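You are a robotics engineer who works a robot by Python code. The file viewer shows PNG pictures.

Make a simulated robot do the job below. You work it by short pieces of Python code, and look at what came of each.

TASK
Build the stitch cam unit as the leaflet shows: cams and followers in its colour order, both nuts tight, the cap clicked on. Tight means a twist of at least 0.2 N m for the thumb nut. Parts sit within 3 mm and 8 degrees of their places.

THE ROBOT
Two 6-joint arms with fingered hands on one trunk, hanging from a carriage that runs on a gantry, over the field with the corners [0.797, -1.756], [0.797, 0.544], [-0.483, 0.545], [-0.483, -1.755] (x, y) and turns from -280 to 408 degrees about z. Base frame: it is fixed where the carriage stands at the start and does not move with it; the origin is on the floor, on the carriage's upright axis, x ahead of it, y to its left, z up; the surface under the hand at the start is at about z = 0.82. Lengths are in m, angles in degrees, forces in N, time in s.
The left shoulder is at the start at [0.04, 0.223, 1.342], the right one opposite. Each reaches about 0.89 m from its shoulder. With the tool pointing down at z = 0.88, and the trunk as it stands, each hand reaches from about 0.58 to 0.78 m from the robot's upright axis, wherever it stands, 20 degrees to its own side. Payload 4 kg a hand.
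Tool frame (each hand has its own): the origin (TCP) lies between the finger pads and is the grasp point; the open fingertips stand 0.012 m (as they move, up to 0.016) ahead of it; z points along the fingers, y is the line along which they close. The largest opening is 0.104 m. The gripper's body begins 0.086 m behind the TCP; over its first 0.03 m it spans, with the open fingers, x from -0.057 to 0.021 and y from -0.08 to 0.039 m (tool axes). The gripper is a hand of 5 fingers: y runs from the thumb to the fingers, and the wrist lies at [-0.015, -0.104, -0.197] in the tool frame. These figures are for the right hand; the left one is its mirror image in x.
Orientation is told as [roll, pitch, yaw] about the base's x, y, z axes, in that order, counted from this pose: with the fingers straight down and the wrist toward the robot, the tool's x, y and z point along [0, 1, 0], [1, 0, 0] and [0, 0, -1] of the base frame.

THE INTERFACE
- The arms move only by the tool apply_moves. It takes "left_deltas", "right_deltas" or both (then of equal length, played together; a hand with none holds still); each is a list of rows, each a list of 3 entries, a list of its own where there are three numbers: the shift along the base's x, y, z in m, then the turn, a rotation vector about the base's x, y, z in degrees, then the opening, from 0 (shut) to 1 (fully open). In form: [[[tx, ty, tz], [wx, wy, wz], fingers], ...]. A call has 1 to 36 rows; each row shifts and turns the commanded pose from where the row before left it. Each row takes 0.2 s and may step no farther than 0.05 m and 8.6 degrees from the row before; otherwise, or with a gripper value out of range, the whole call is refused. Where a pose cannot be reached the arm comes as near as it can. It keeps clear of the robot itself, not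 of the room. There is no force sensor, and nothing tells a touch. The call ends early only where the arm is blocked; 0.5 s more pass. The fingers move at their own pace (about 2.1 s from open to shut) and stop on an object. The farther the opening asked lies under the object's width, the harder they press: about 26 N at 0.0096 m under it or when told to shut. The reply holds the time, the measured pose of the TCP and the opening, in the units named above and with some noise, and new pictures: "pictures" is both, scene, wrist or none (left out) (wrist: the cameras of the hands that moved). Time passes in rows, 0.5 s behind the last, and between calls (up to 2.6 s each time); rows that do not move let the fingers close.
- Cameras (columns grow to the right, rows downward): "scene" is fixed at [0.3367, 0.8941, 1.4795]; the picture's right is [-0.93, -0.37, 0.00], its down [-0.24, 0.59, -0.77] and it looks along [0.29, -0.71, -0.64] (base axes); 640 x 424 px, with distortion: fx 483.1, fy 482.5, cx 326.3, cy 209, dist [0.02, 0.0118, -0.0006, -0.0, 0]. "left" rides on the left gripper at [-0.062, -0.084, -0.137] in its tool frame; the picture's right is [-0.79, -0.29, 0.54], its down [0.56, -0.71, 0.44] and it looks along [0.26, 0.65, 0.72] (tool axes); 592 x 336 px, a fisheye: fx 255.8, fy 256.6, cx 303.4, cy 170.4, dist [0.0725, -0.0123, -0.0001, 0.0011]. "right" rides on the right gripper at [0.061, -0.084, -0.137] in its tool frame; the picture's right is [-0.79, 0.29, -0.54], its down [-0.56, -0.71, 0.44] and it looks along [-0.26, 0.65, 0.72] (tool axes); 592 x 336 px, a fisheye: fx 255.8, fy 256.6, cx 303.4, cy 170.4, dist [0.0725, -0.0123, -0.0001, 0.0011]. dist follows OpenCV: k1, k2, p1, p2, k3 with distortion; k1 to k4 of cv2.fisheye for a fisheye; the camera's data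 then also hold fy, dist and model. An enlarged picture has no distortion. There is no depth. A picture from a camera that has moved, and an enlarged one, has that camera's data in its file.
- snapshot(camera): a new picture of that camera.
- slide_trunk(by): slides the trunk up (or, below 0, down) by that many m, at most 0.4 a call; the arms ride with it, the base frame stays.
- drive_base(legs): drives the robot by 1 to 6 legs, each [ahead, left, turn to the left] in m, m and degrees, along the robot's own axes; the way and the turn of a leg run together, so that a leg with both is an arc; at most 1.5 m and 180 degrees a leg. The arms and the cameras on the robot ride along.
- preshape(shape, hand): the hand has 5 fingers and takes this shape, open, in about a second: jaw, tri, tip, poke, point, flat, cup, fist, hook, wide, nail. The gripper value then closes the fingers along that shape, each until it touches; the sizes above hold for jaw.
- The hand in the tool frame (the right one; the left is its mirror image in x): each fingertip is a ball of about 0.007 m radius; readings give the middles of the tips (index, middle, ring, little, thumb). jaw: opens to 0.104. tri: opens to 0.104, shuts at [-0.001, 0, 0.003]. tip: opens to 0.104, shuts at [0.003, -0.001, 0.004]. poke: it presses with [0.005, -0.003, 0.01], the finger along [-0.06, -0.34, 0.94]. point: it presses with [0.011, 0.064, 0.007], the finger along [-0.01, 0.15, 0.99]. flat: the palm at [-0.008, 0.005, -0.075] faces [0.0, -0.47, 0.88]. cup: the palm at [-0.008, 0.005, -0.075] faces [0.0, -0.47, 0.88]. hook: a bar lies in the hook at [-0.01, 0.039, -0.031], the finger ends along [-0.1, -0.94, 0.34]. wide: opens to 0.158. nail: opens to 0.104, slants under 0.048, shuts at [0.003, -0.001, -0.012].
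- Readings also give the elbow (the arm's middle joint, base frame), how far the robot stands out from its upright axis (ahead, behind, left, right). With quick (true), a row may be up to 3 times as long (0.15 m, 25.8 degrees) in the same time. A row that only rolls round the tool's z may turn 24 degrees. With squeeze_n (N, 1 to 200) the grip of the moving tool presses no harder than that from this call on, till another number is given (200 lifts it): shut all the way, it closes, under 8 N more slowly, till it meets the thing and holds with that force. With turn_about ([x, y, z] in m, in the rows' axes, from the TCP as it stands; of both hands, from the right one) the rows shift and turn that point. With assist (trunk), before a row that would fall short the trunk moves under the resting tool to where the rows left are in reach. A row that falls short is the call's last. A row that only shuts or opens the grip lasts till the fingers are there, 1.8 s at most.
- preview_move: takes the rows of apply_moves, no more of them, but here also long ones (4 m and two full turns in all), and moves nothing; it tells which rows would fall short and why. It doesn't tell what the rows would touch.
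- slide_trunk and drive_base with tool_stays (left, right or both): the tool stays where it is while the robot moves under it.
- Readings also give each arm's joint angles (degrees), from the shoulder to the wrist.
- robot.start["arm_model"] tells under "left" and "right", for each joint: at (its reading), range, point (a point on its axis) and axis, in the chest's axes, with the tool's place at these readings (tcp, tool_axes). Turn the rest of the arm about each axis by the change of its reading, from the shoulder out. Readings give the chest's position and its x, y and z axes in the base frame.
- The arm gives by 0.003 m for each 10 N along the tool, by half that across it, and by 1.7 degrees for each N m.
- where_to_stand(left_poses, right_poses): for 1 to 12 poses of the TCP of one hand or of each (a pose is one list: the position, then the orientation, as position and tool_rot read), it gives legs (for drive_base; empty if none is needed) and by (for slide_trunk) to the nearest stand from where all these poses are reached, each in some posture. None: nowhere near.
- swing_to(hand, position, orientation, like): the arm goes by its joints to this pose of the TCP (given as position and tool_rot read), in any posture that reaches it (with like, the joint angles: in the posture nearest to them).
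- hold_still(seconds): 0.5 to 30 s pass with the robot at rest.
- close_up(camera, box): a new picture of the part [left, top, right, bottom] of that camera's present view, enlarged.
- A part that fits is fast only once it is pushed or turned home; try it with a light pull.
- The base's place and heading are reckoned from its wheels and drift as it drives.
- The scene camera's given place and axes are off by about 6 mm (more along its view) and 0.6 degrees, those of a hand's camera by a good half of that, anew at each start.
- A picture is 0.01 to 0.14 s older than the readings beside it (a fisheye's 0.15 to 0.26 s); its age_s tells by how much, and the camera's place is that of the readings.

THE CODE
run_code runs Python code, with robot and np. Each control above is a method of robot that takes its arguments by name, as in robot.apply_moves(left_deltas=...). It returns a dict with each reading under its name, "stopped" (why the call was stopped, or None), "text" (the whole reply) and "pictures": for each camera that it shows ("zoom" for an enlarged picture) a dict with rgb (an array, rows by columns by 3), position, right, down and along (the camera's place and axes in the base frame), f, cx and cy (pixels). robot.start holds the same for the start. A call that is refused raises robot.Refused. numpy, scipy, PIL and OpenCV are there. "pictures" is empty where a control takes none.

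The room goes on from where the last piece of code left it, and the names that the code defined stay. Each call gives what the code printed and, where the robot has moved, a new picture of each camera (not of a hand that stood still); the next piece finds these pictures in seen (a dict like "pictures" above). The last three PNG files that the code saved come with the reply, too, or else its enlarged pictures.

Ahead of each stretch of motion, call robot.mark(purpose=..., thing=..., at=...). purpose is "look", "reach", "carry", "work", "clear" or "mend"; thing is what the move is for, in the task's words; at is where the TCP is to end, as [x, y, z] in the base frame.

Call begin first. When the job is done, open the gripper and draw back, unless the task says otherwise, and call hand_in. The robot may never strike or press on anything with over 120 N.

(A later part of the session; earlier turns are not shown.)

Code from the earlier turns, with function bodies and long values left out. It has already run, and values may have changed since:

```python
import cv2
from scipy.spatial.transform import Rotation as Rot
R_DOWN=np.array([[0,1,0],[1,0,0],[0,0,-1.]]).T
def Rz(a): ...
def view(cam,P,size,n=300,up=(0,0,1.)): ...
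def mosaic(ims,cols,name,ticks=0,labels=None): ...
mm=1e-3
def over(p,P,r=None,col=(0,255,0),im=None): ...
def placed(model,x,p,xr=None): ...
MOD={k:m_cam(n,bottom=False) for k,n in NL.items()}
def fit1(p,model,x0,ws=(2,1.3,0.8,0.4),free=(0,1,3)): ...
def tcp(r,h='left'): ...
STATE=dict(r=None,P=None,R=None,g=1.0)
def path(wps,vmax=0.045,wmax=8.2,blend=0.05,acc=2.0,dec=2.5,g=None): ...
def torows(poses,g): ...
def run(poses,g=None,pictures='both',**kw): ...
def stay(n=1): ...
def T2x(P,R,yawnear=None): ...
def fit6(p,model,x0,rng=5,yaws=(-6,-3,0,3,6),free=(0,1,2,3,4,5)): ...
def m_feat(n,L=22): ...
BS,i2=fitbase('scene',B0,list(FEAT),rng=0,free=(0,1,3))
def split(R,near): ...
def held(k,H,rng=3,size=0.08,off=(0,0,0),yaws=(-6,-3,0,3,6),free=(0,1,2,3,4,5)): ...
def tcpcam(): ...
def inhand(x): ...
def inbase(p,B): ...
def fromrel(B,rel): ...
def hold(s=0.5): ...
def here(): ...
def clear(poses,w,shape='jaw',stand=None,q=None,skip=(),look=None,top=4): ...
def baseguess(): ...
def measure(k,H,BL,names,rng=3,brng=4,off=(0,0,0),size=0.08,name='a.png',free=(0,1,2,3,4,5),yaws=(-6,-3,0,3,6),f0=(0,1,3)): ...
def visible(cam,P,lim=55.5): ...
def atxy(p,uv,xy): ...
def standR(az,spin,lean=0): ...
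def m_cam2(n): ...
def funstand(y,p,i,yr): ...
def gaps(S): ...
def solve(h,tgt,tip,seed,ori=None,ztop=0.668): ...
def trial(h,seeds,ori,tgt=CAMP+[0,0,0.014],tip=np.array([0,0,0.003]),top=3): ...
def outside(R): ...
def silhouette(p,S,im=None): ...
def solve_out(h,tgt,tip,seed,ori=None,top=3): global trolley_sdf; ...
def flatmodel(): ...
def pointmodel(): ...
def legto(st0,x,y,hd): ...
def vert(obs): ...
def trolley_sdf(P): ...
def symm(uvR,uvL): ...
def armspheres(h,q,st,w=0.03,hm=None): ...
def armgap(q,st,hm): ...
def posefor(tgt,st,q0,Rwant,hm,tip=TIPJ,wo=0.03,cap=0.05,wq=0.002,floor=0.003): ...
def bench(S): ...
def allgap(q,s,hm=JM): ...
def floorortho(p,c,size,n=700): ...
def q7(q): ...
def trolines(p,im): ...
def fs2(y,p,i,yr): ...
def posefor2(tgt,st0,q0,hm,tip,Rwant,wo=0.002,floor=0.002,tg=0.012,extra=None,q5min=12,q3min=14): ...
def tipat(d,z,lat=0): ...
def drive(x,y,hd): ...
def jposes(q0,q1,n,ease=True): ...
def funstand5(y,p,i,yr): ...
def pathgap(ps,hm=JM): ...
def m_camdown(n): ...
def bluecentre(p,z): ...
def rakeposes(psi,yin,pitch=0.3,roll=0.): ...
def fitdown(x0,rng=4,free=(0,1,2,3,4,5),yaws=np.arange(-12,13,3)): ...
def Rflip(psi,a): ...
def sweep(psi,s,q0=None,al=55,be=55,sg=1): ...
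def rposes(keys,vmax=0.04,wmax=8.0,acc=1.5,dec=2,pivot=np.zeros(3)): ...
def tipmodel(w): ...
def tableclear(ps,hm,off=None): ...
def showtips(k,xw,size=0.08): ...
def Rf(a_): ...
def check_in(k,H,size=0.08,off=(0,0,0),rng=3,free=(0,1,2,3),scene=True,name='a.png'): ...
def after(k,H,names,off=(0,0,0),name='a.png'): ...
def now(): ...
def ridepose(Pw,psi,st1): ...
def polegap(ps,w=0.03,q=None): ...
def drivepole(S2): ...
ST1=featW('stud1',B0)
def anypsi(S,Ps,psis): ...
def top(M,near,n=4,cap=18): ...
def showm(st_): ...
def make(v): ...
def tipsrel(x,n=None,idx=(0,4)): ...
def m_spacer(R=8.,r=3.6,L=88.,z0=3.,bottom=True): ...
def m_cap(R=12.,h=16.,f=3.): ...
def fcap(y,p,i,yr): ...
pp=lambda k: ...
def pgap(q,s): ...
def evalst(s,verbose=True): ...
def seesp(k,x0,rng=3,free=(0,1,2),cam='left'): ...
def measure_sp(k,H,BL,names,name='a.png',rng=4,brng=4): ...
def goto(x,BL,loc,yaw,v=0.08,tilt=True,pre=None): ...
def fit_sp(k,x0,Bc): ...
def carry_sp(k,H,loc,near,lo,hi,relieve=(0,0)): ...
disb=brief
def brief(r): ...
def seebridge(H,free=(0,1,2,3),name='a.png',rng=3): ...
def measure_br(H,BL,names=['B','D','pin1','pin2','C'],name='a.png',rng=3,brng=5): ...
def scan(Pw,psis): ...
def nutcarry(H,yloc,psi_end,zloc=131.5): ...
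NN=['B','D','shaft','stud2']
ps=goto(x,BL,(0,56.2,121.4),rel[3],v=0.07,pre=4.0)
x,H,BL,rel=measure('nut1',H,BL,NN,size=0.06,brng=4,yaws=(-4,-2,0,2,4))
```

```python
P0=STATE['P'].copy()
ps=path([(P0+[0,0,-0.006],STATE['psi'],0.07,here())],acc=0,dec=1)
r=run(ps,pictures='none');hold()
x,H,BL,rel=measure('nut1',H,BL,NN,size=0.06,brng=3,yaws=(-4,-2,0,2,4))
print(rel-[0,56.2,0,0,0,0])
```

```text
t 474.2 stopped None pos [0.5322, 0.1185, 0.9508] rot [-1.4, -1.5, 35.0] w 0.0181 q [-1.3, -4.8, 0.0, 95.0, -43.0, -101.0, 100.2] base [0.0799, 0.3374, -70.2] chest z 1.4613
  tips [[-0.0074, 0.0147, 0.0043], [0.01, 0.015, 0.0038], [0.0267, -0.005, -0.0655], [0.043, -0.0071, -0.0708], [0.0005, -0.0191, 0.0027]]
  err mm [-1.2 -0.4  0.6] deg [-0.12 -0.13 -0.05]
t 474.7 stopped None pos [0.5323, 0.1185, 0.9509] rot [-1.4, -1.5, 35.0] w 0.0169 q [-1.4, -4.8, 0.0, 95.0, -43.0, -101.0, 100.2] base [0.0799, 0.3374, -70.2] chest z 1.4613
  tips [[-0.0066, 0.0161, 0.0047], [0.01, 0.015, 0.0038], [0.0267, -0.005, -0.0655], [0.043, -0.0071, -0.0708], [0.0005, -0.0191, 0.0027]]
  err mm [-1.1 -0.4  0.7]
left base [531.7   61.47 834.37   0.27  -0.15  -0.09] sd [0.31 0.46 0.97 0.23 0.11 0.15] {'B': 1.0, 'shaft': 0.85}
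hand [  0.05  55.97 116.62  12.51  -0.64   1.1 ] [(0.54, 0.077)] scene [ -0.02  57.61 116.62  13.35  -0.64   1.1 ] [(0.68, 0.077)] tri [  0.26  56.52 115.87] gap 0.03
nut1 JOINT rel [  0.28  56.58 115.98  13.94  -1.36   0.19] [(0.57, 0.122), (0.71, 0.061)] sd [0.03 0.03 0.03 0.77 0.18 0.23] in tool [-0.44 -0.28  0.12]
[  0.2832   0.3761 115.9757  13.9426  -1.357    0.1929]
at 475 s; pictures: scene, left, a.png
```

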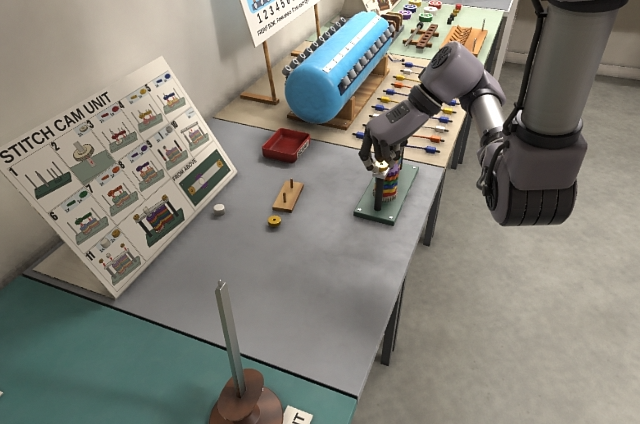

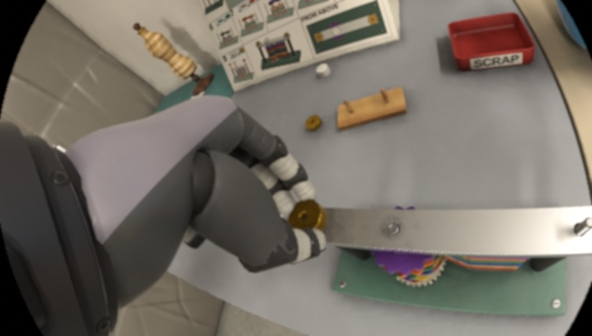

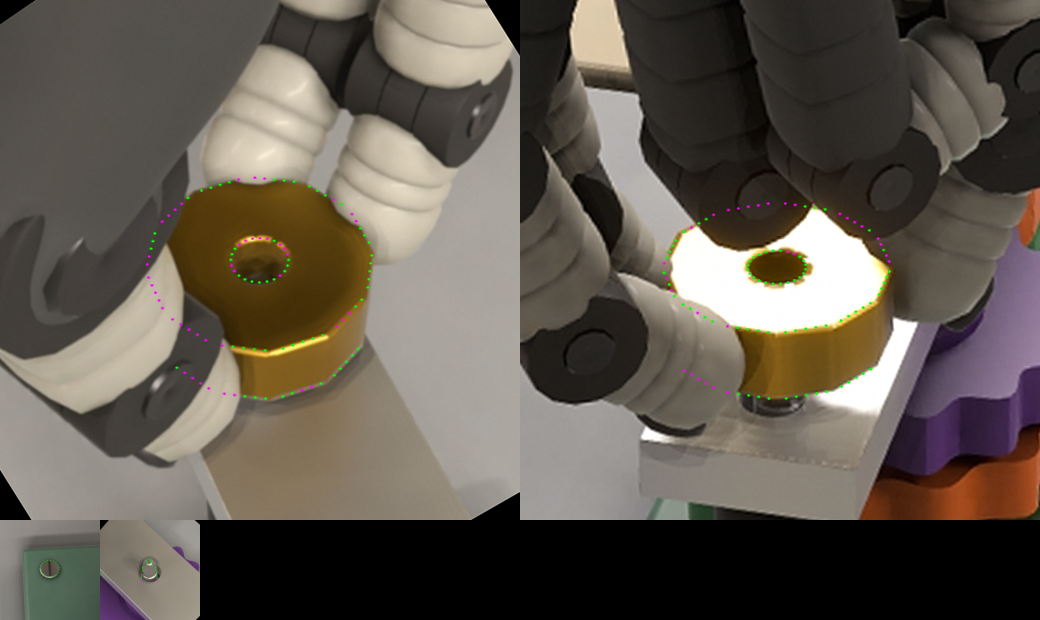

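```python
P0=STATE['P'].copy()
ps=path([(P0+[0,-0.0002,-0.004],STATE['psi'],0.05,here())],acc=0,dec=1)
r=run(ps,pictures='none');hold()
x,H,BL,rel=measure('nut1',H,BL,NN,size=0.06,brng=3,yaws=(-4,-2,0,2,4))
print(rel-[0,56.2,0,0,0,0])
```

```text
t 475.8 stopped None pos [0.5321, 0.1186, 0.9465] rot [-1.5, -1.5, 35.0] w 0.019 q [-1.4, -4.8, 0.0, 94.4, -42.9, -100.5, 100.7] base [0.0799, 0.3374, -70.2] chest z 1.4613
  tips [[-0.0074, 0.0155, 0.0041], [0.0101, 0.0137, 0.0035], [0.0267, -0.005, -0.0655], [0.043, -0.0071, -0.0708], [0.0005, -0.0191, 0.0027]]
  err mm [-1.3 -0.1  0.3] deg [-0.2  -0.19 -0.06]
t 476.3 stopped None pos [0.5321, 0.1185, 0.9465] rot [-1.5, -1.5, 35.0] w 0.019 q [-1.4, -4.8, 0.0, 94.4, -42.9, -100.5, 100.8] base [0.0799, 0.3374, -70.2] chest z 1.4613
  tips [[-0.0074, 0.0155, 0.0041], [0.0101, 0.0137, 0.0035], [0.0267, -0.005, -0.0655], [0.043, -0.0071, -0.0708], [0.0005, -0.0191, 0.0027]]
  err mm [-1.3 -0.2  0.3]
left base [529.91  61.16 833.7    0.26  -0.11  -0.11] sd [0.31 0.47 0.96 0.23 0.11 0.15] {'B': 1.0, 'shaft': 0.79}
hand [  1.03  56.88 112.2   12.18  -1.41   0.18] [(0.51, 0.105)] scene [  0.66  52.99 112.2    7.26  -1.41   0.18] [(0.48, 0.129)] tri [  0.24  55.5  113.99] gap 0.43
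nut1 JOINT rel [  0.05  55.55 114.14  12.78  -1.76  -1.45] [(0.61, 0.088), (0.53, 0.107)] sd [0.03 0.02 0.03 0.67 0.19 0.26] in tool [-0.64 -1.09 -1.83]
[  0.0493  -0.6508 114.1358  12.7847  -1.7574  -1.4481]
at 476 s; pictures: scene, left, a.png
```

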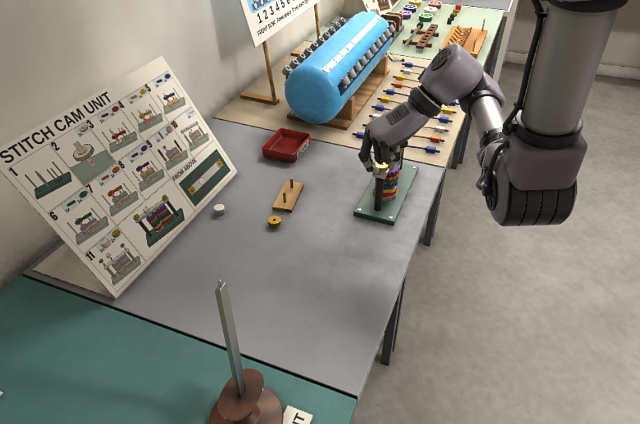

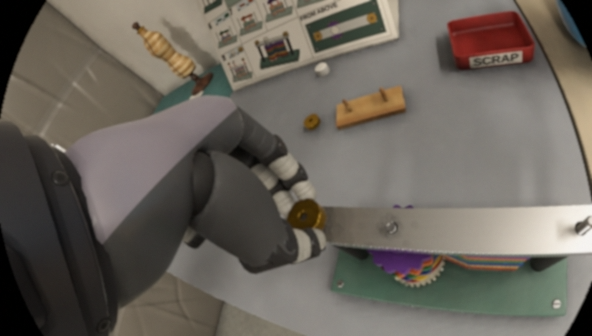

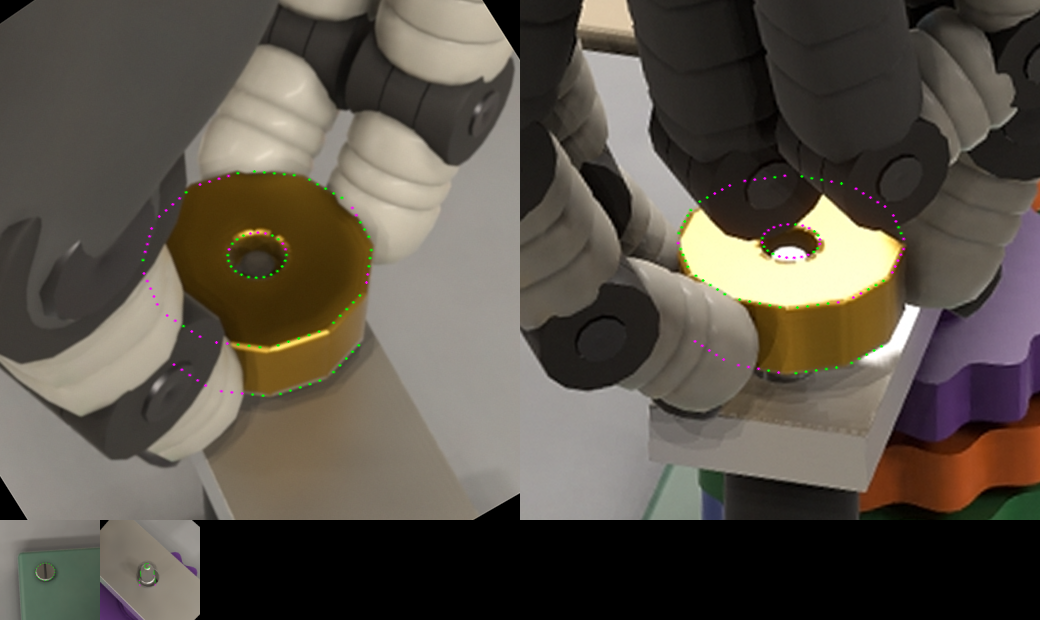

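```python
def turnposes(dpsi,h,dz=0.0,step=8.4,shift=(0,0),ease=True):
    """turn the commanded pose about the vertical through the tool point h"""
    P0,R0,s0=STATE['P'].copy(),STATE['R'].copy(),STATE['psi'];A=P0+R0@np.array(h)
    n=int(np.ceil(abs(dpsi)/step))+(1 if ease else 0);v=np.ones(n)
    if ease: v[0]=v[-1]=0.5
    u=np.cumsum(v)/v.sum();out=[]
    for t in u:
        R=Rz(dpsi*t)@R0
        out.append((A+np.array([shift[0]*t,shift[1]*t,dz*t])-R@np.array(h),R,s0+dpsi*t))
    return out
print(Rz(90).round(2))
hN=np.array([-0.4,-0.7,3])*mm
ps=turnposes(-205,hN,dz=-0.0012)
clear(ps,0.02,'tri',skip=('stud1','tube1'));polegap(ps)
print(robot.preview_move(left_deltas=torows(ps,STATE['g']))['text'].split('left fingertips')[0])
print(STATE['P']+STATE['R']@hN,here())
```

```text
[[ 0. -1.  0.]
 [ 1.  0.  0.]
 [ 0.  0.  1.]]
rows 26 margin 15@25 dq 10 err 0.0000 q [   2.   32.   94.   71. -100.  -91.] | fingers-shaft 21@18, thumb-shaft 38@0, palm-shaft 67@23, fingers-pin1 74@22
pole 101 ('elbow', 16)
every row is in reach

[0.5331 0.118  0.9432] [-0.1655 -1.9012  0.    ]
at 476 s; pictures: scene
```

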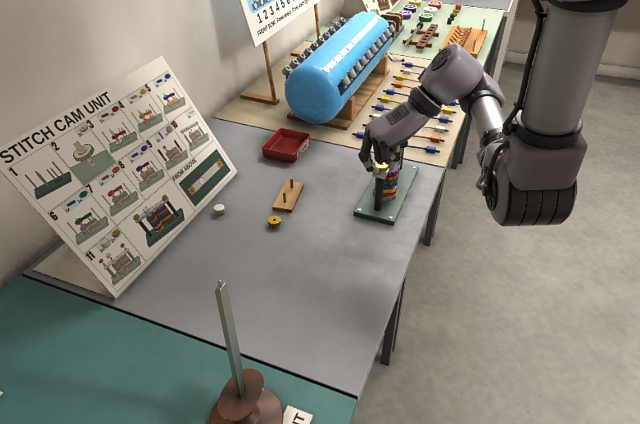

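```python
ps=turnposes(-205,hN,dz=-0.0012,shift=(-0.0008,-0.0002))
robot.mark(purpose='work',thing='thumb nut',at=[float(v) for v in ps[-1][0]])
r=run(ps,pictures='none',squeeze_n=14);hold()
def nutlook(k,H,S,name='a.png',yaws=tuple(range(-14,15,2))):
    x,H2,im=held(k,H,rng=3,size=0.06,yaws=yaws,free=(0,1,2,3))
    t=T2x(H2[0],R_DOWN@H2[1],0);print('   yaw in hand %.1f'%t[3])
    mosaic([im,view('scene',np.array([S[0],S[1],0.94]),0.06,520)],2,name);return x,H2
x,H1=nutlook('nut1',H,ST1)
```

```text
t 481.8 stopped None pos [0.5306, 0.1179, 0.9468] rot [-1.0, -1.7, -169.9] w 0.0184 q [2.0, 32.5, 0.0, 95.2, 71.6, -100.0, -90.8] base [0.0799, 0.3374, -70.2] chest z 1.4613
  tips [[-0.0074, 0.0155, 0.0041], [0.0101, 0.0137, 0.0035], [0.0267, -0.005, -0.0655], [0.043, -0.0071, -0.0708], [0.0005, -0.0191, 0.0027]]
  err mm [-1.2  0.7  1.8] deg [-0.27  0.2   0.06]
t 482.3 stopped None pos [0.5305, 0.1179, 0.9468] rot [-1.0, -1.6, -169.8] w 0.0184 q [2.0, 32.5, 0.0, 95.2, 71.6, -100.0, -90.7] base [0.0799, 0.3374, -70.2] chest z 1.4613
  tips [[-0.0074, 0.0155, 0.0041], [0.0101, 0.0137, 0.0035], [0.0267, -0.005, -0.0655], [0.043, -0.0071, -0.0708], [0.0005, -0.0191, 0.0027]]
  err mm [-1.3  0.7  1.8]
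nut1 held [533.19 118.28 948.25 169.8    1.87   0.68] [(0.59, 0.059)] sd [0.14 0.12 0.24 0.8 ] in tool [-0.55 -1.4  -1.91]
   yaw in hand -20.4
at 482 s; pictures: scene, left, a.png
```

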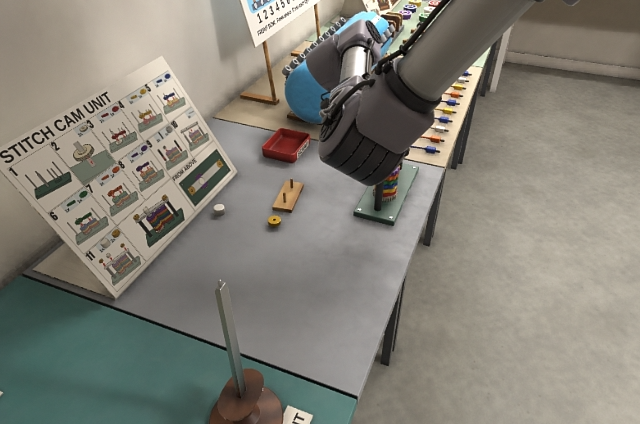

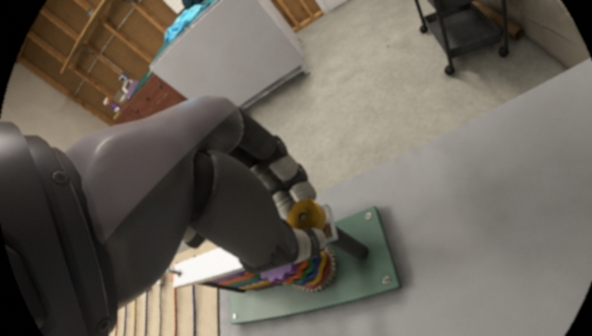

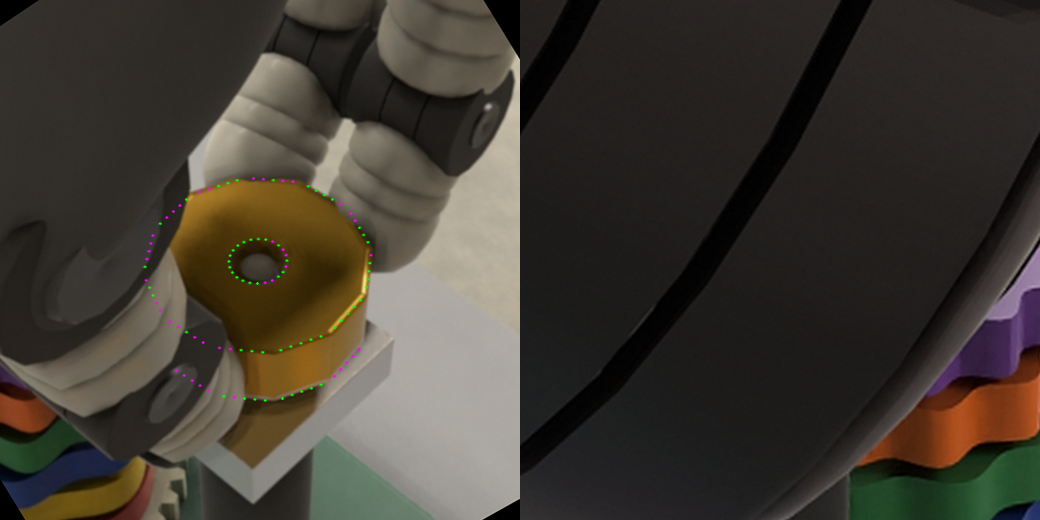

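```python
def turnback(dpsi,dz=0,shift=(0,0),wopen=0.033,step=12):
    ps=turnposes(dpsi,hN,dz=dz,step=step,shift=shift)
    run(stay(1),wopen/0.104,pictures='none')
    return run(ps,wopen/0.104,pictures='none',quick=True)
robot.mark(purpose='work',thing='thumb nut',at=[0.5334,0.1187,0.945])
r=turnback(208,shift=(0.0006,0.0002),dz=0.0005);hold()
def nutscene(k,yloc,yaw0,z0=113.5,name='a.png',size=0.05):
    rel=np.array([0,yloc,z0,yaw0,0,0.])
    p=inbase(view('scene',fromrel(BS,rel)[:3]*mm-[0,0,0.005],size,800),BS)
    best=None
    for ya in range(-15,15,3):
        for dz in (-2,-1,0,1):
            r0=rel+[0,0,dz,ya,0,0]
            o=fit1(p,MOD[k],r0,ws=(1.0,0.6,0.4,0.3),free=(0,2,3))
            if best is None or o[1][0][0]>best[1][0][0]: best=o
    print('scene',np.round(best[0],2),best[1])
    return best[0],over(p,placed(MOD[k],best[0],p)[0],best[2][0])
rel,im=nutscene('nut1',56.2,170)
mosaic([im,view('left',np.array([ST1[0],ST1[1],0.944]),0.05,800)],2,'a.png')
```

```text
t 483.7 stopped None pos [0.5307, 0.1174, 0.9458] rot [-1.0, -1.6, -169.8] w 0.0327 q [2.0, 32.4, 0.0, 95.2, 71.5, -100.0, -90.7] base [0.0799, 0.3374, -70.2] chest z 1.4613
  tips [[-0.0077, 0.0238, 0.0037], [0.0102, 0.0229, 0.004], [0.0256, -0.0067, -0.056], [0.0413, -0.0105, -0.0626], [0.0004, -0.0245, 0.0031]]
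  err mm [-1.1  0.2  0.8] deg [-0.25  0.1   0.16]
t 487.9 stopped None pos [0.5322, 0.1188, 0.9472] rot [-1.4, -1.5, 38.0] w 0.0327 q [-0.4, -4.7, 0.0, 93.2, -42.6, -102.4, 103.3] base [0.0799, 0.3374, -70.2] chest z 1.4613
  tips [[-0.0077, 0.0238, 0.0037], [0.0102, 0.0229, 0.004], [0.0256, -0.0067, -0.056], [0.0415, -0.0101, -0.0619], [-0.0005, -0.0236, 0.003]]
  err mm [-0.9  0.1  1.7] deg [-0.11 -0.14 -0.05]
t 488.4 stopped None pos [0.5322, 0.119, 0.9472] rot [-1.3, -1.6, 38.0] w 0.0327 q [-0.3, -4.7, 0.0, 93.2, -42.6, -102.4, 103.3] base [0.0799, 0.3374, -70.2] chest z 1.4613
  tips [[-0.0077, 0.0238, 0.0037], [0.0102, 0.0229, 0.004], [0.0256, -0.0067, -0.056], [0.0415, -0.0101, -0.0619], [-0.0005, -0.0236, 0.003]]
  err mm [-0.9  0.3  1.7]
scene [  0.02  56.2  113.62 168.56   0.     0.  ] [(0.67, 0.093)]
at 488 s; pictures: scene, left, a.png
```

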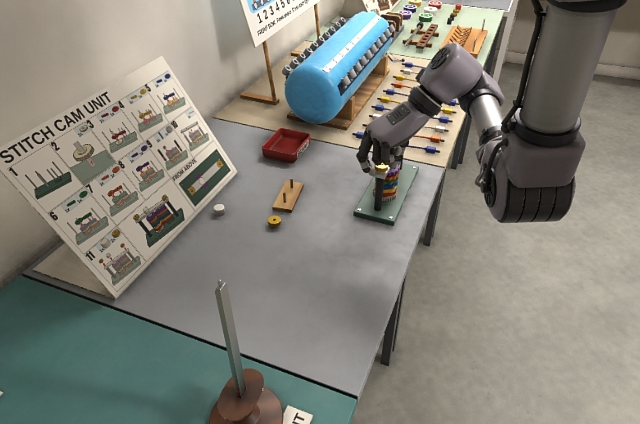

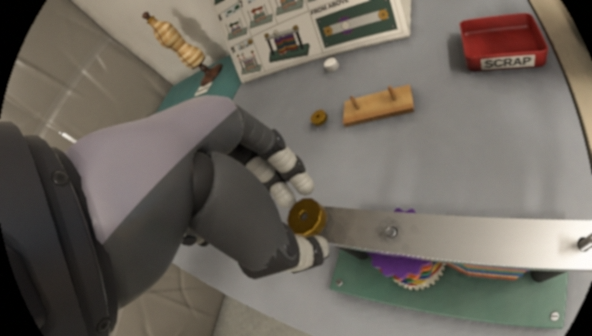

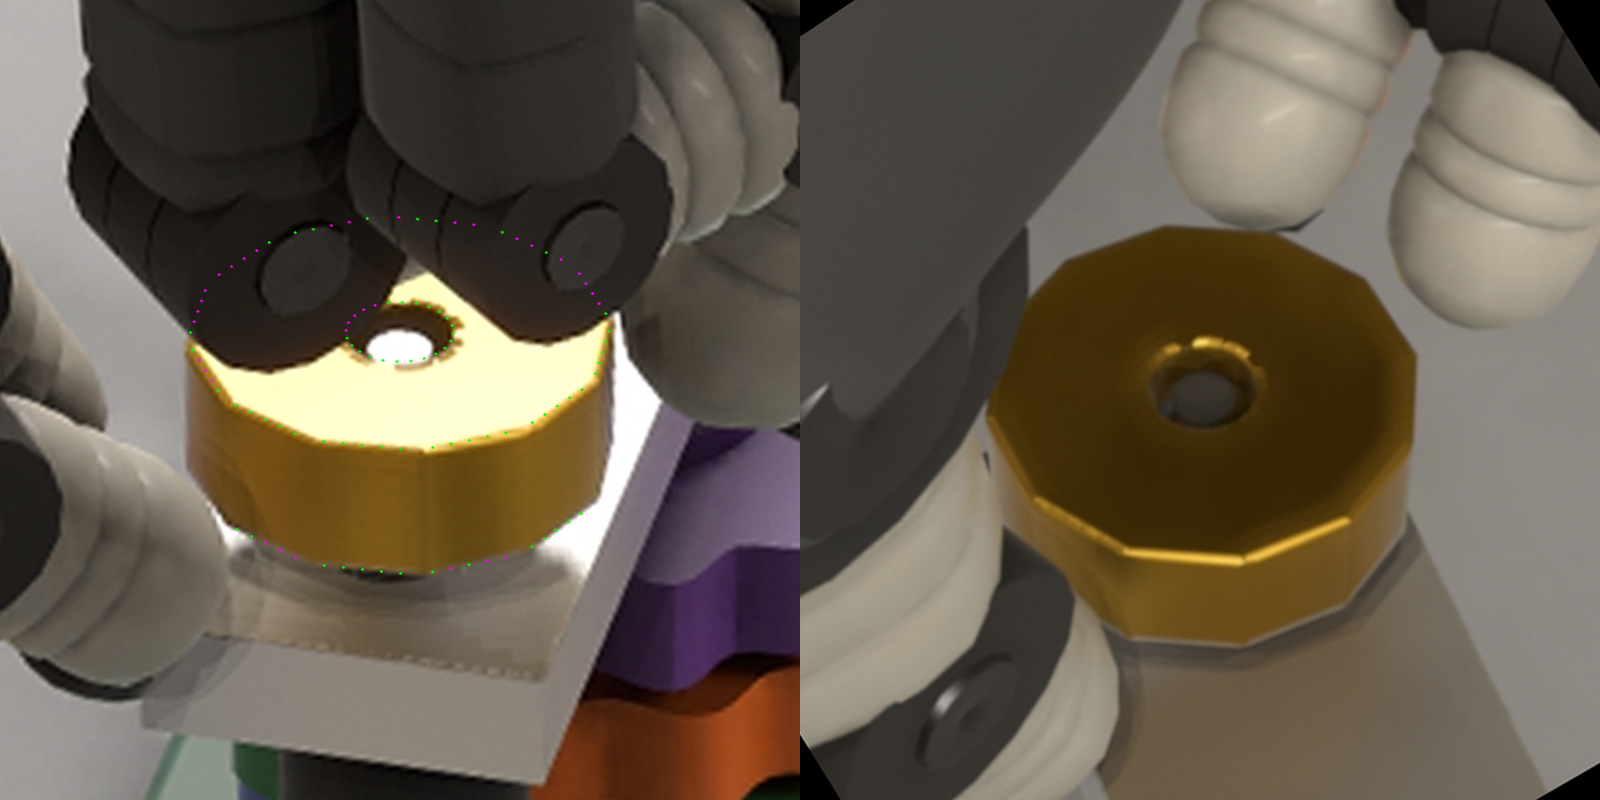

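```python
def stroke(dpsi,dz,sq=14,shift=(-0.0006,-0.0002),w=0.012):
    ps=turnposes(dpsi,hN,dz=dz,shift=shift)
    run(stay(1),w/0.104,pictures='none',squeeze_n=sq)
    return run(ps,w/0.104,pictures='none')
robot.mark(purpose='work',thing='thumb nut',at=[0.5318,0.1172,0.944])
r=stroke(-208,-0.0012)
im1=view('left',np.array([ST1[0],ST1[1],0.944]),0.05,800)
r=turnback(208,shift=(0.0006,0.0002),dz=0.0);hold()
rel,im=nutscene('nut1',56.2,168.6-208+60,z0=113)
mosaic([im1,im,view('left',np.array([ST1[0],ST1[1],0.944]),0.05,800)],3,'a.png')
```

```text
t 489.7 stopped None pos [0.5318, 0.1176, 0.9459] rot [-1.4, -1.6, 38.0] w 0.0171 q [-0.3, -4.8, 0.0, 93.1, -42.6, -102.3, 103.3] base [0.0799, 0.3374, -70.2] chest z 1.4613
  tips [[-0.0066, 0.0162, 0.0048], [0.0099, 0.0154, 0.0027], [0.0257, -0.0069, -0.0612], [0.0422, -0.0099, -0.0658], [-0.0001, -0.0179, 0.0031]]
  err mm [-1.3 -1.1  0.4] deg [-0.05 -0.22 -0.05]
t 495.2 stopped None pos [0.5318, 0.1159, 0.9472] rot [-1.0, -1.7, -169.7] w 0.0165 q [2.2, 32.4, 0.0, 94.7, 71.6, -100.0, -90.9] base [0.0799, 0.3374, -70.2] chest z 1.4613
  tips [[-0.0066, 0.0162, 0.0048], [0.0096, 0.0134, 0.0031], [0.0273, -0.0048, -0.0659], [0.043, -0.0078, -0.0701], [-0.0001, -0.0179, 0.0031]]
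  err mm [ 0.  -1.3  2.9] deg [-0.27  0.19  0.26]
t 496.6 stopped None pos [0.5314, 0.1164, 0.9474] rot [-1.1, -1.7, -169.7] w 0.0324 q [2.1, 32.5, 0.0, 94.9, 71.6, -100.0, -90.7] base [0.0799, 0.3374, -70.2] chest z 1.4613
  tips [[-0.008, 0.0247, 0.0037], [0.0094, 0.0232, 0.0034], [0.0261, -0.007, -0.0562], [0.0423, -0.0102, -0.0625], [0.0003, -0.0247, 0.003]]
  err mm [-0.4 -0.8  3.1] deg [-0.17  0.21  0.25]
t 500.9 stopped None pos [0.5332, 0.1187, 0.9456] rot [-1.5, -1.8, 38.3] w 0.0321 q [-0.2, -4.6, 0.0, 93.0, -42.5, -102.5, 103.5] base [0.0799, 0.3374, -70.2] chest z 1.4613
  tips [[-0.008, 0.0247, 0.0037], [0.0094, 0.0232, 0.0034], [0.0261, -0.007, -0.0562], [0.0413, -0.0095, -0.0615], [0.0003, -0.0247, 0.003]]
  err mm [ 0.1 -0.   1.3] deg [-0.01 -0.43  0.24]
t 501.4 stopped None pos [0.5333, 0.1184, 0.9457] rot [-1.3, -1.8, 38.1] w 0.0321 q [-0.2, -4.6, 0.0, 93.0, -42.5, -102.4, 103.4] base [0.0799, 0.3374, -70.2] chest z 1.4613
  tips [[-0.008, 0.0247, 0.0037], [0.0094, 0.0232, 0.0034], [0.0261, -0.007, -0.0562], [0.0413, -0.0095, -0.0615], [0.0003, -0.0247, 0.003]]
  err mm [ 0.2 -0.3  1.4]
scene [ -0.07  56.2  113.19  32.83   0.     0.  ] [(0.74, 0.107)]
at 501 s; pictures: scene
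```

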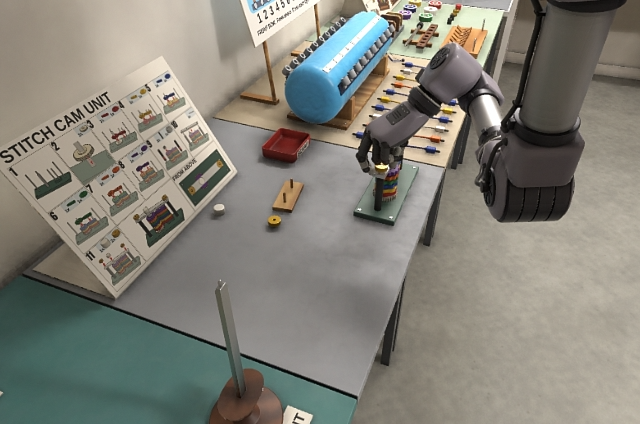

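```python
im3=view('left',np.array([ST1[0],ST1[1],0.944]),0.05,800)
mosaic([im1,im3],2,'a.png')
z=view('scene',np.array([ST1[0],ST1[1],0.938]),0.045,800)
mosaic([im,z],2,'b.png')
```

```text
at 501 s; pictures: a.png, b.png
```

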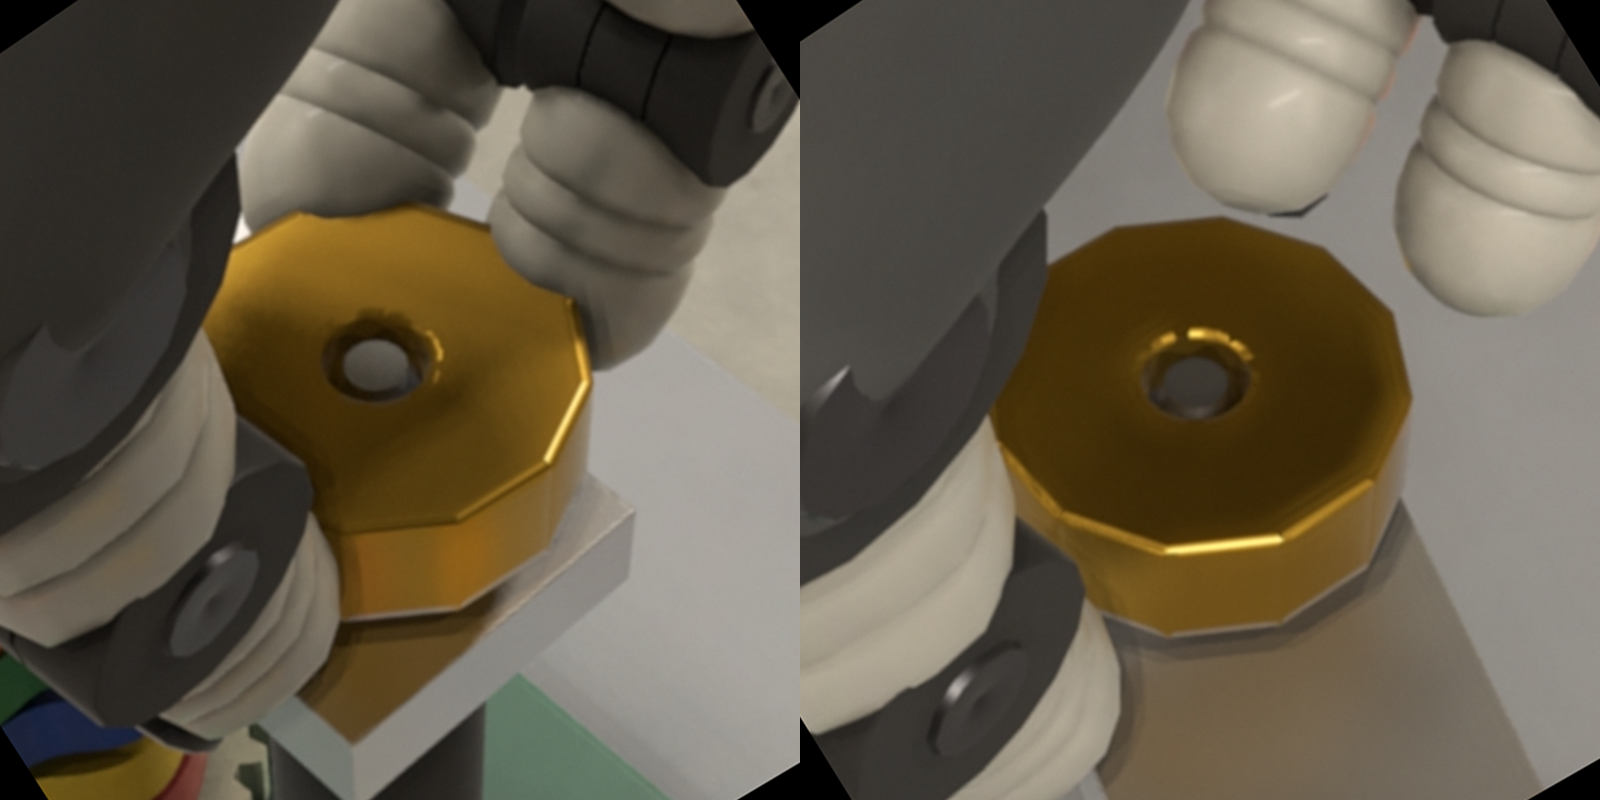

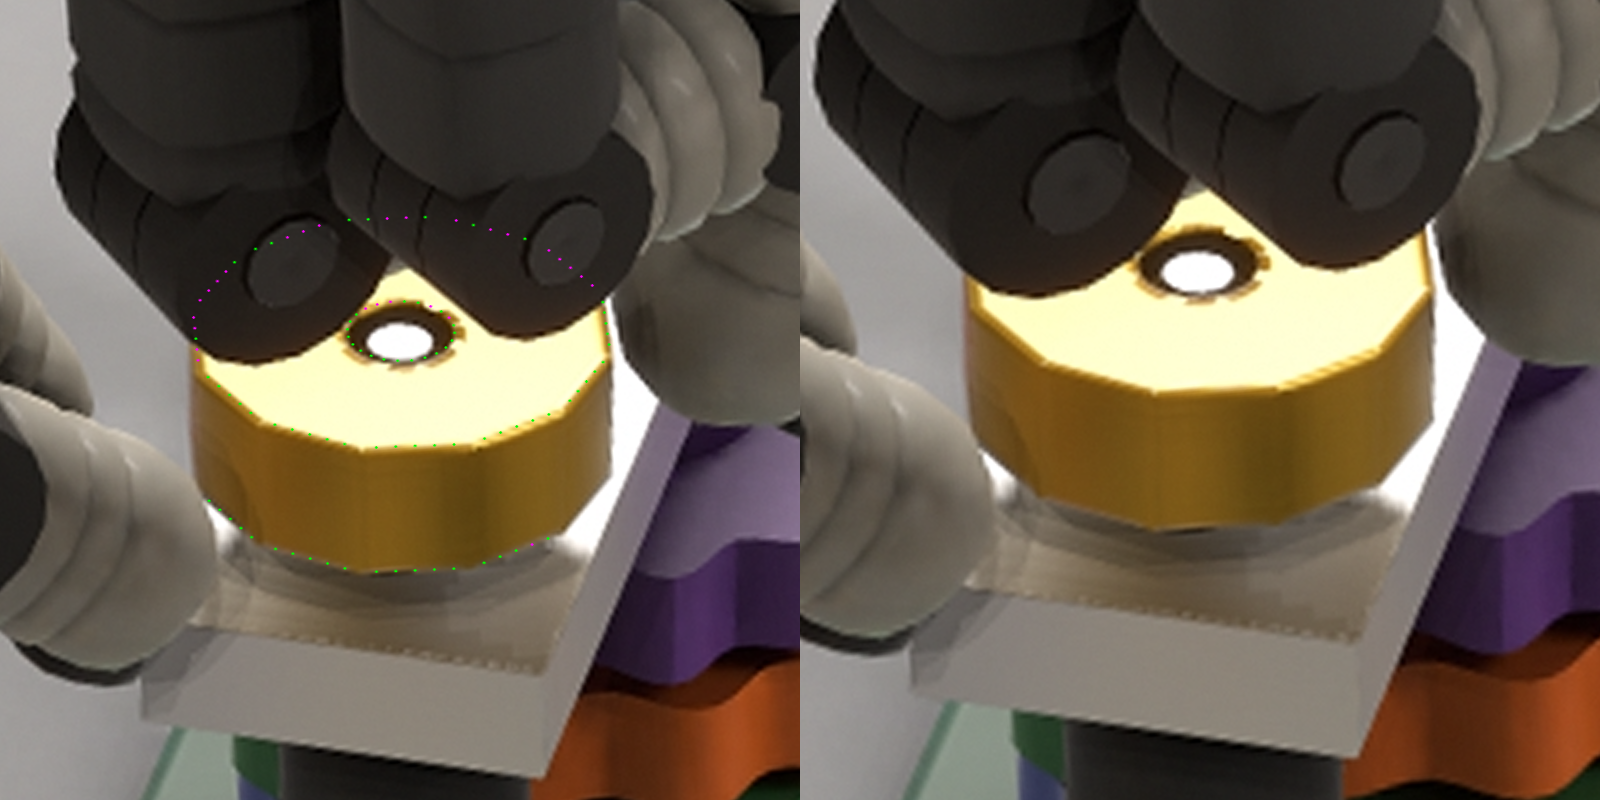

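```python
def nutyaw(k,S,z=None,size=0.05):
    """nut pose seen by the hand camera; returns yaw in the hand (mod 30), place in the tool, picture"""
    Hh=(np.array([-0.4,-0.7,-1.5])*mm,R_DOWN.T@np.eye(3))
    Pm,Rm=tcpcam();x0=np.r_[(Pm+Rm@Hh[0])/mm,split(Rm,STATE['psi'])[0],0,0]
    p=view('left',x0[:3]*mm-[0,0,0.003],size,600)
    o=fit6(p,MOD[k],x0,rng=3,yaws=tuple(range(-15,15,3)),free=(0,1,2,3))
    yh=(o[0][3]-x0[3]+15)%30-15;Hn=inhand(o[0])
    print('  nut yaw in hand %.1f'%yh,'in tool',np.round(Hn[0]/mm,2),o[1])
    return yh,Hn,over(p,placed(MOD[k],o[0],p)[0],o[2][0])
robot.mark(purpose='work',thing='thumb nut',at=[0.5318,0.1172,0.944])
ya=nutyaw('nut1',ST1)
run(stay(1),0.010/0.104,pictures='none',squeeze_n=20)
yb=nutyaw('nut1',ST1)
r=run(turnposes(-208,hN,dz=-0.0004,shift=(-0.0006,-0.0002)),pictures='none')
yc=nutyaw('nut1',ST1)
mosaic([ya[2],yb[2],yc[2]],3,'c.png')
```

```text
nut yaw in hand -4.7 in tool [ 0.24 -0.38 -0.18] [(0.68, 0.043)]
t 502.7 stopped None pos [0.5329, 0.1169, 0.9455] rot [-1.3, -1.7, 38.1] w 0.0175 q [-0.2, -4.6, 0.0, 92.9, -42.5, -102.3, 103.4] base [0.0799, 0.3374, -70.2] chest z 1.4613
  tips [[-0.0067, 0.0161, 0.0041], [0.0102, 0.0151, 0.0032], [0.0265, -0.0066, -0.06], [0.0418, -0.0105, -0.0658], [-0.0005, -0.0168, 0.0024]]
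  err mm [-0.2 -1.8  1.2] deg [ 0.09 -0.23  0.05]
  nut yaw in hand -3.6 in tool [-0.28 -0.25 -2.28] [(0.56, 0.102)]
t 508.3 stopped None pos [0.5329, 0.1173, 0.9454] rot [-1.3, -1.7, -169.6] w 0.0175 q [2.2, 32.4, 0.0, 94.7, 71.5, -100.1, -90.8] base [0.0799, 0.3374, -70.2] chest z 1.4613
  tips [[-0.0067, 0.0161, 0.0041], [0.0102, 0.0151, 0.0032], [0.027, -0.0044, -0.0664], [0.0431, -0.0062, -0.0705], [-0.0005, -0.0168, 0.0024]]
  err mm [1.1 0.1 1.5] deg [0.03 0.25 0.35]
  nut yaw in hand -1.8 in tool [-0.33  0.01 -1.66] [(0.67, 0.068)]
at 508 s; pictures: scene, left, c.png
```

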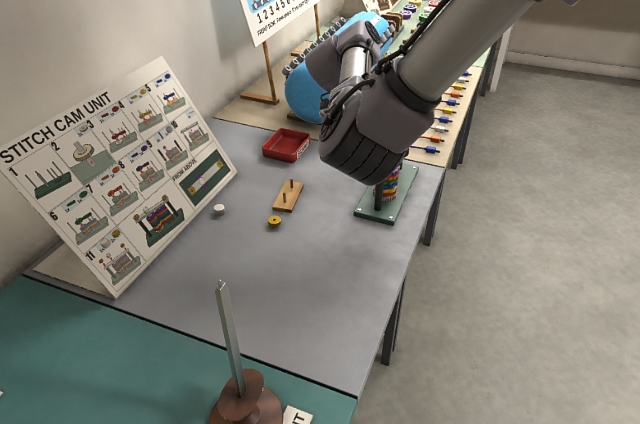

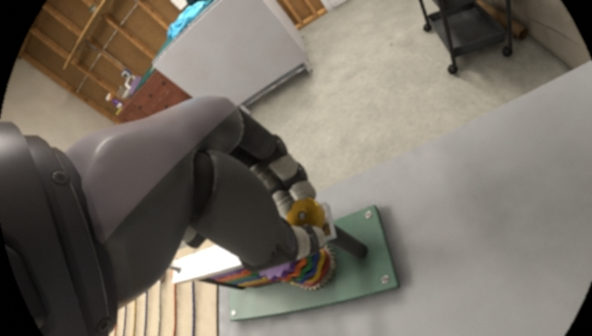

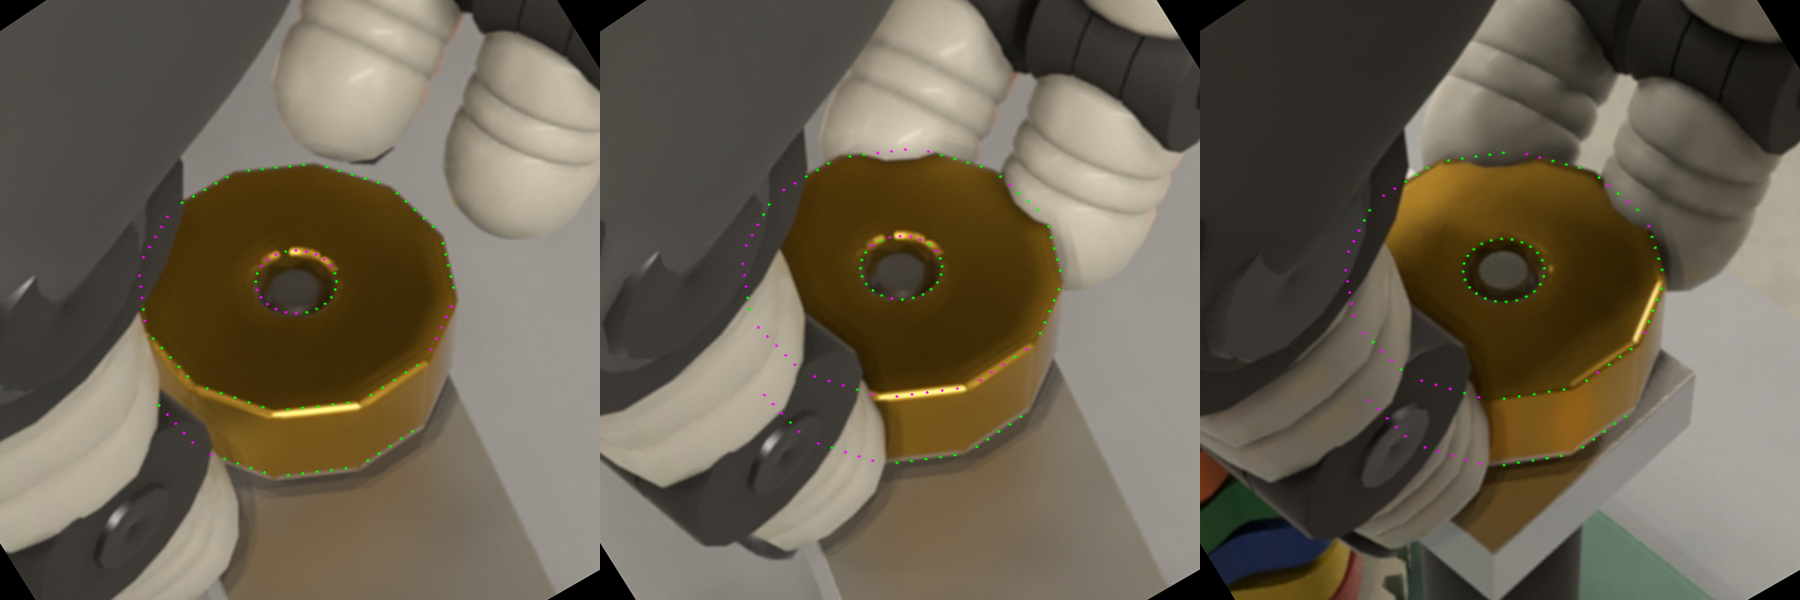

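```python
import contextlib,io
def quiet(f,*a,**k):
    b=io.StringIO()
    with contextlib.redirect_stdout(b): o=f(*a,**k)
    t=b.getvalue()
    if '!!' in t: print(t)
    return o
def yawerr():
    Pm,Rm=tcp(STATE['r']);return np.degrees(Rot.from_matrix(Rm@STATE['R'].T).as_rotvec())[2]
LOG=[]
def cycle(k,S,yloc,z0,hi=43,lo=-180,sq=20,dzb=0.0004,dzs=-0.0005):
    robot.mark(purpose='work',thing='thumb nut',at=[float(S[0]),float(S[1]),0.944])
    quiet(turnback,hi-STATE['psi'],shift=(0.0006,0.0002),dz=dzb)
    rel,ims=quiet(nutscene,k,yloc,0,z0=z0)
    quiet(run,stay(1),0.010/0.104,pictures='none',squeeze_n=sq)
    yb=quiet(nutyaw,k,S)
    r=quiet(run,turnposes(lo-STATE['psi'],hN,dz=dzs,shift=(-0.0006,-0.0002)),pictures='none')
    yc=quiet(nutyaw,k,S)
    slip=(yc[0]-yb[0]+15)%30-15
    print('before stroke z %.2f | yaw in hand %.1f -> %.1f slip %.1f | tool z %.1f -> %.1f | yawerr %.2f w %.4f stopped %s t %.0f'%(rel[2],yb[0],yc[0],slip,yb[1][0][2]/mm,yc[1][0][2]/mm,yawerr(),r['left_gripper_width'],r['stopped'],r['clock']),r['left_fingertips'][:2],r['left_fingertips'][4])
    LOG.append((rel[2],slip))
    return rel[2],slip,[cv2.resize(ims,(600,600)),yb[2],yc[2]]
ims=[]
z=112.6
for i in range(2):
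    z,slip,im=cycle('nut1',ST1,56.2,z);ims+=im;z-=0.6
    if abs(slip)>5: break
mosaic(ims,3,'c.png')
```

```text
before stroke z 112.48 | yaw in hand -3.1 -> -7.4 slip -4.3 | tool z -1.1 -> -1.6 | yawerr 0.49 w 0.0164 stopped None t 521 [[-0.0071, 0.0135, 0.0041], [0.0111, 0.0147, 0.0035]] [-0.0001, -0.018, 0.0034]
before stroke z 111.86 | yaw in hand 9.0 -> 7.4 slip -1.6 | tool z -1.7 -> -1.3 | yawerr 0.28 w 0.0166 stopped None t 535 [[-0.0061, 0.0147, 0.0042], [0.0104, 0.0145, 0.0037]] [0.001, -0.0186, 0.0026]
at 535 s; pictures: scene, left, c.png
```

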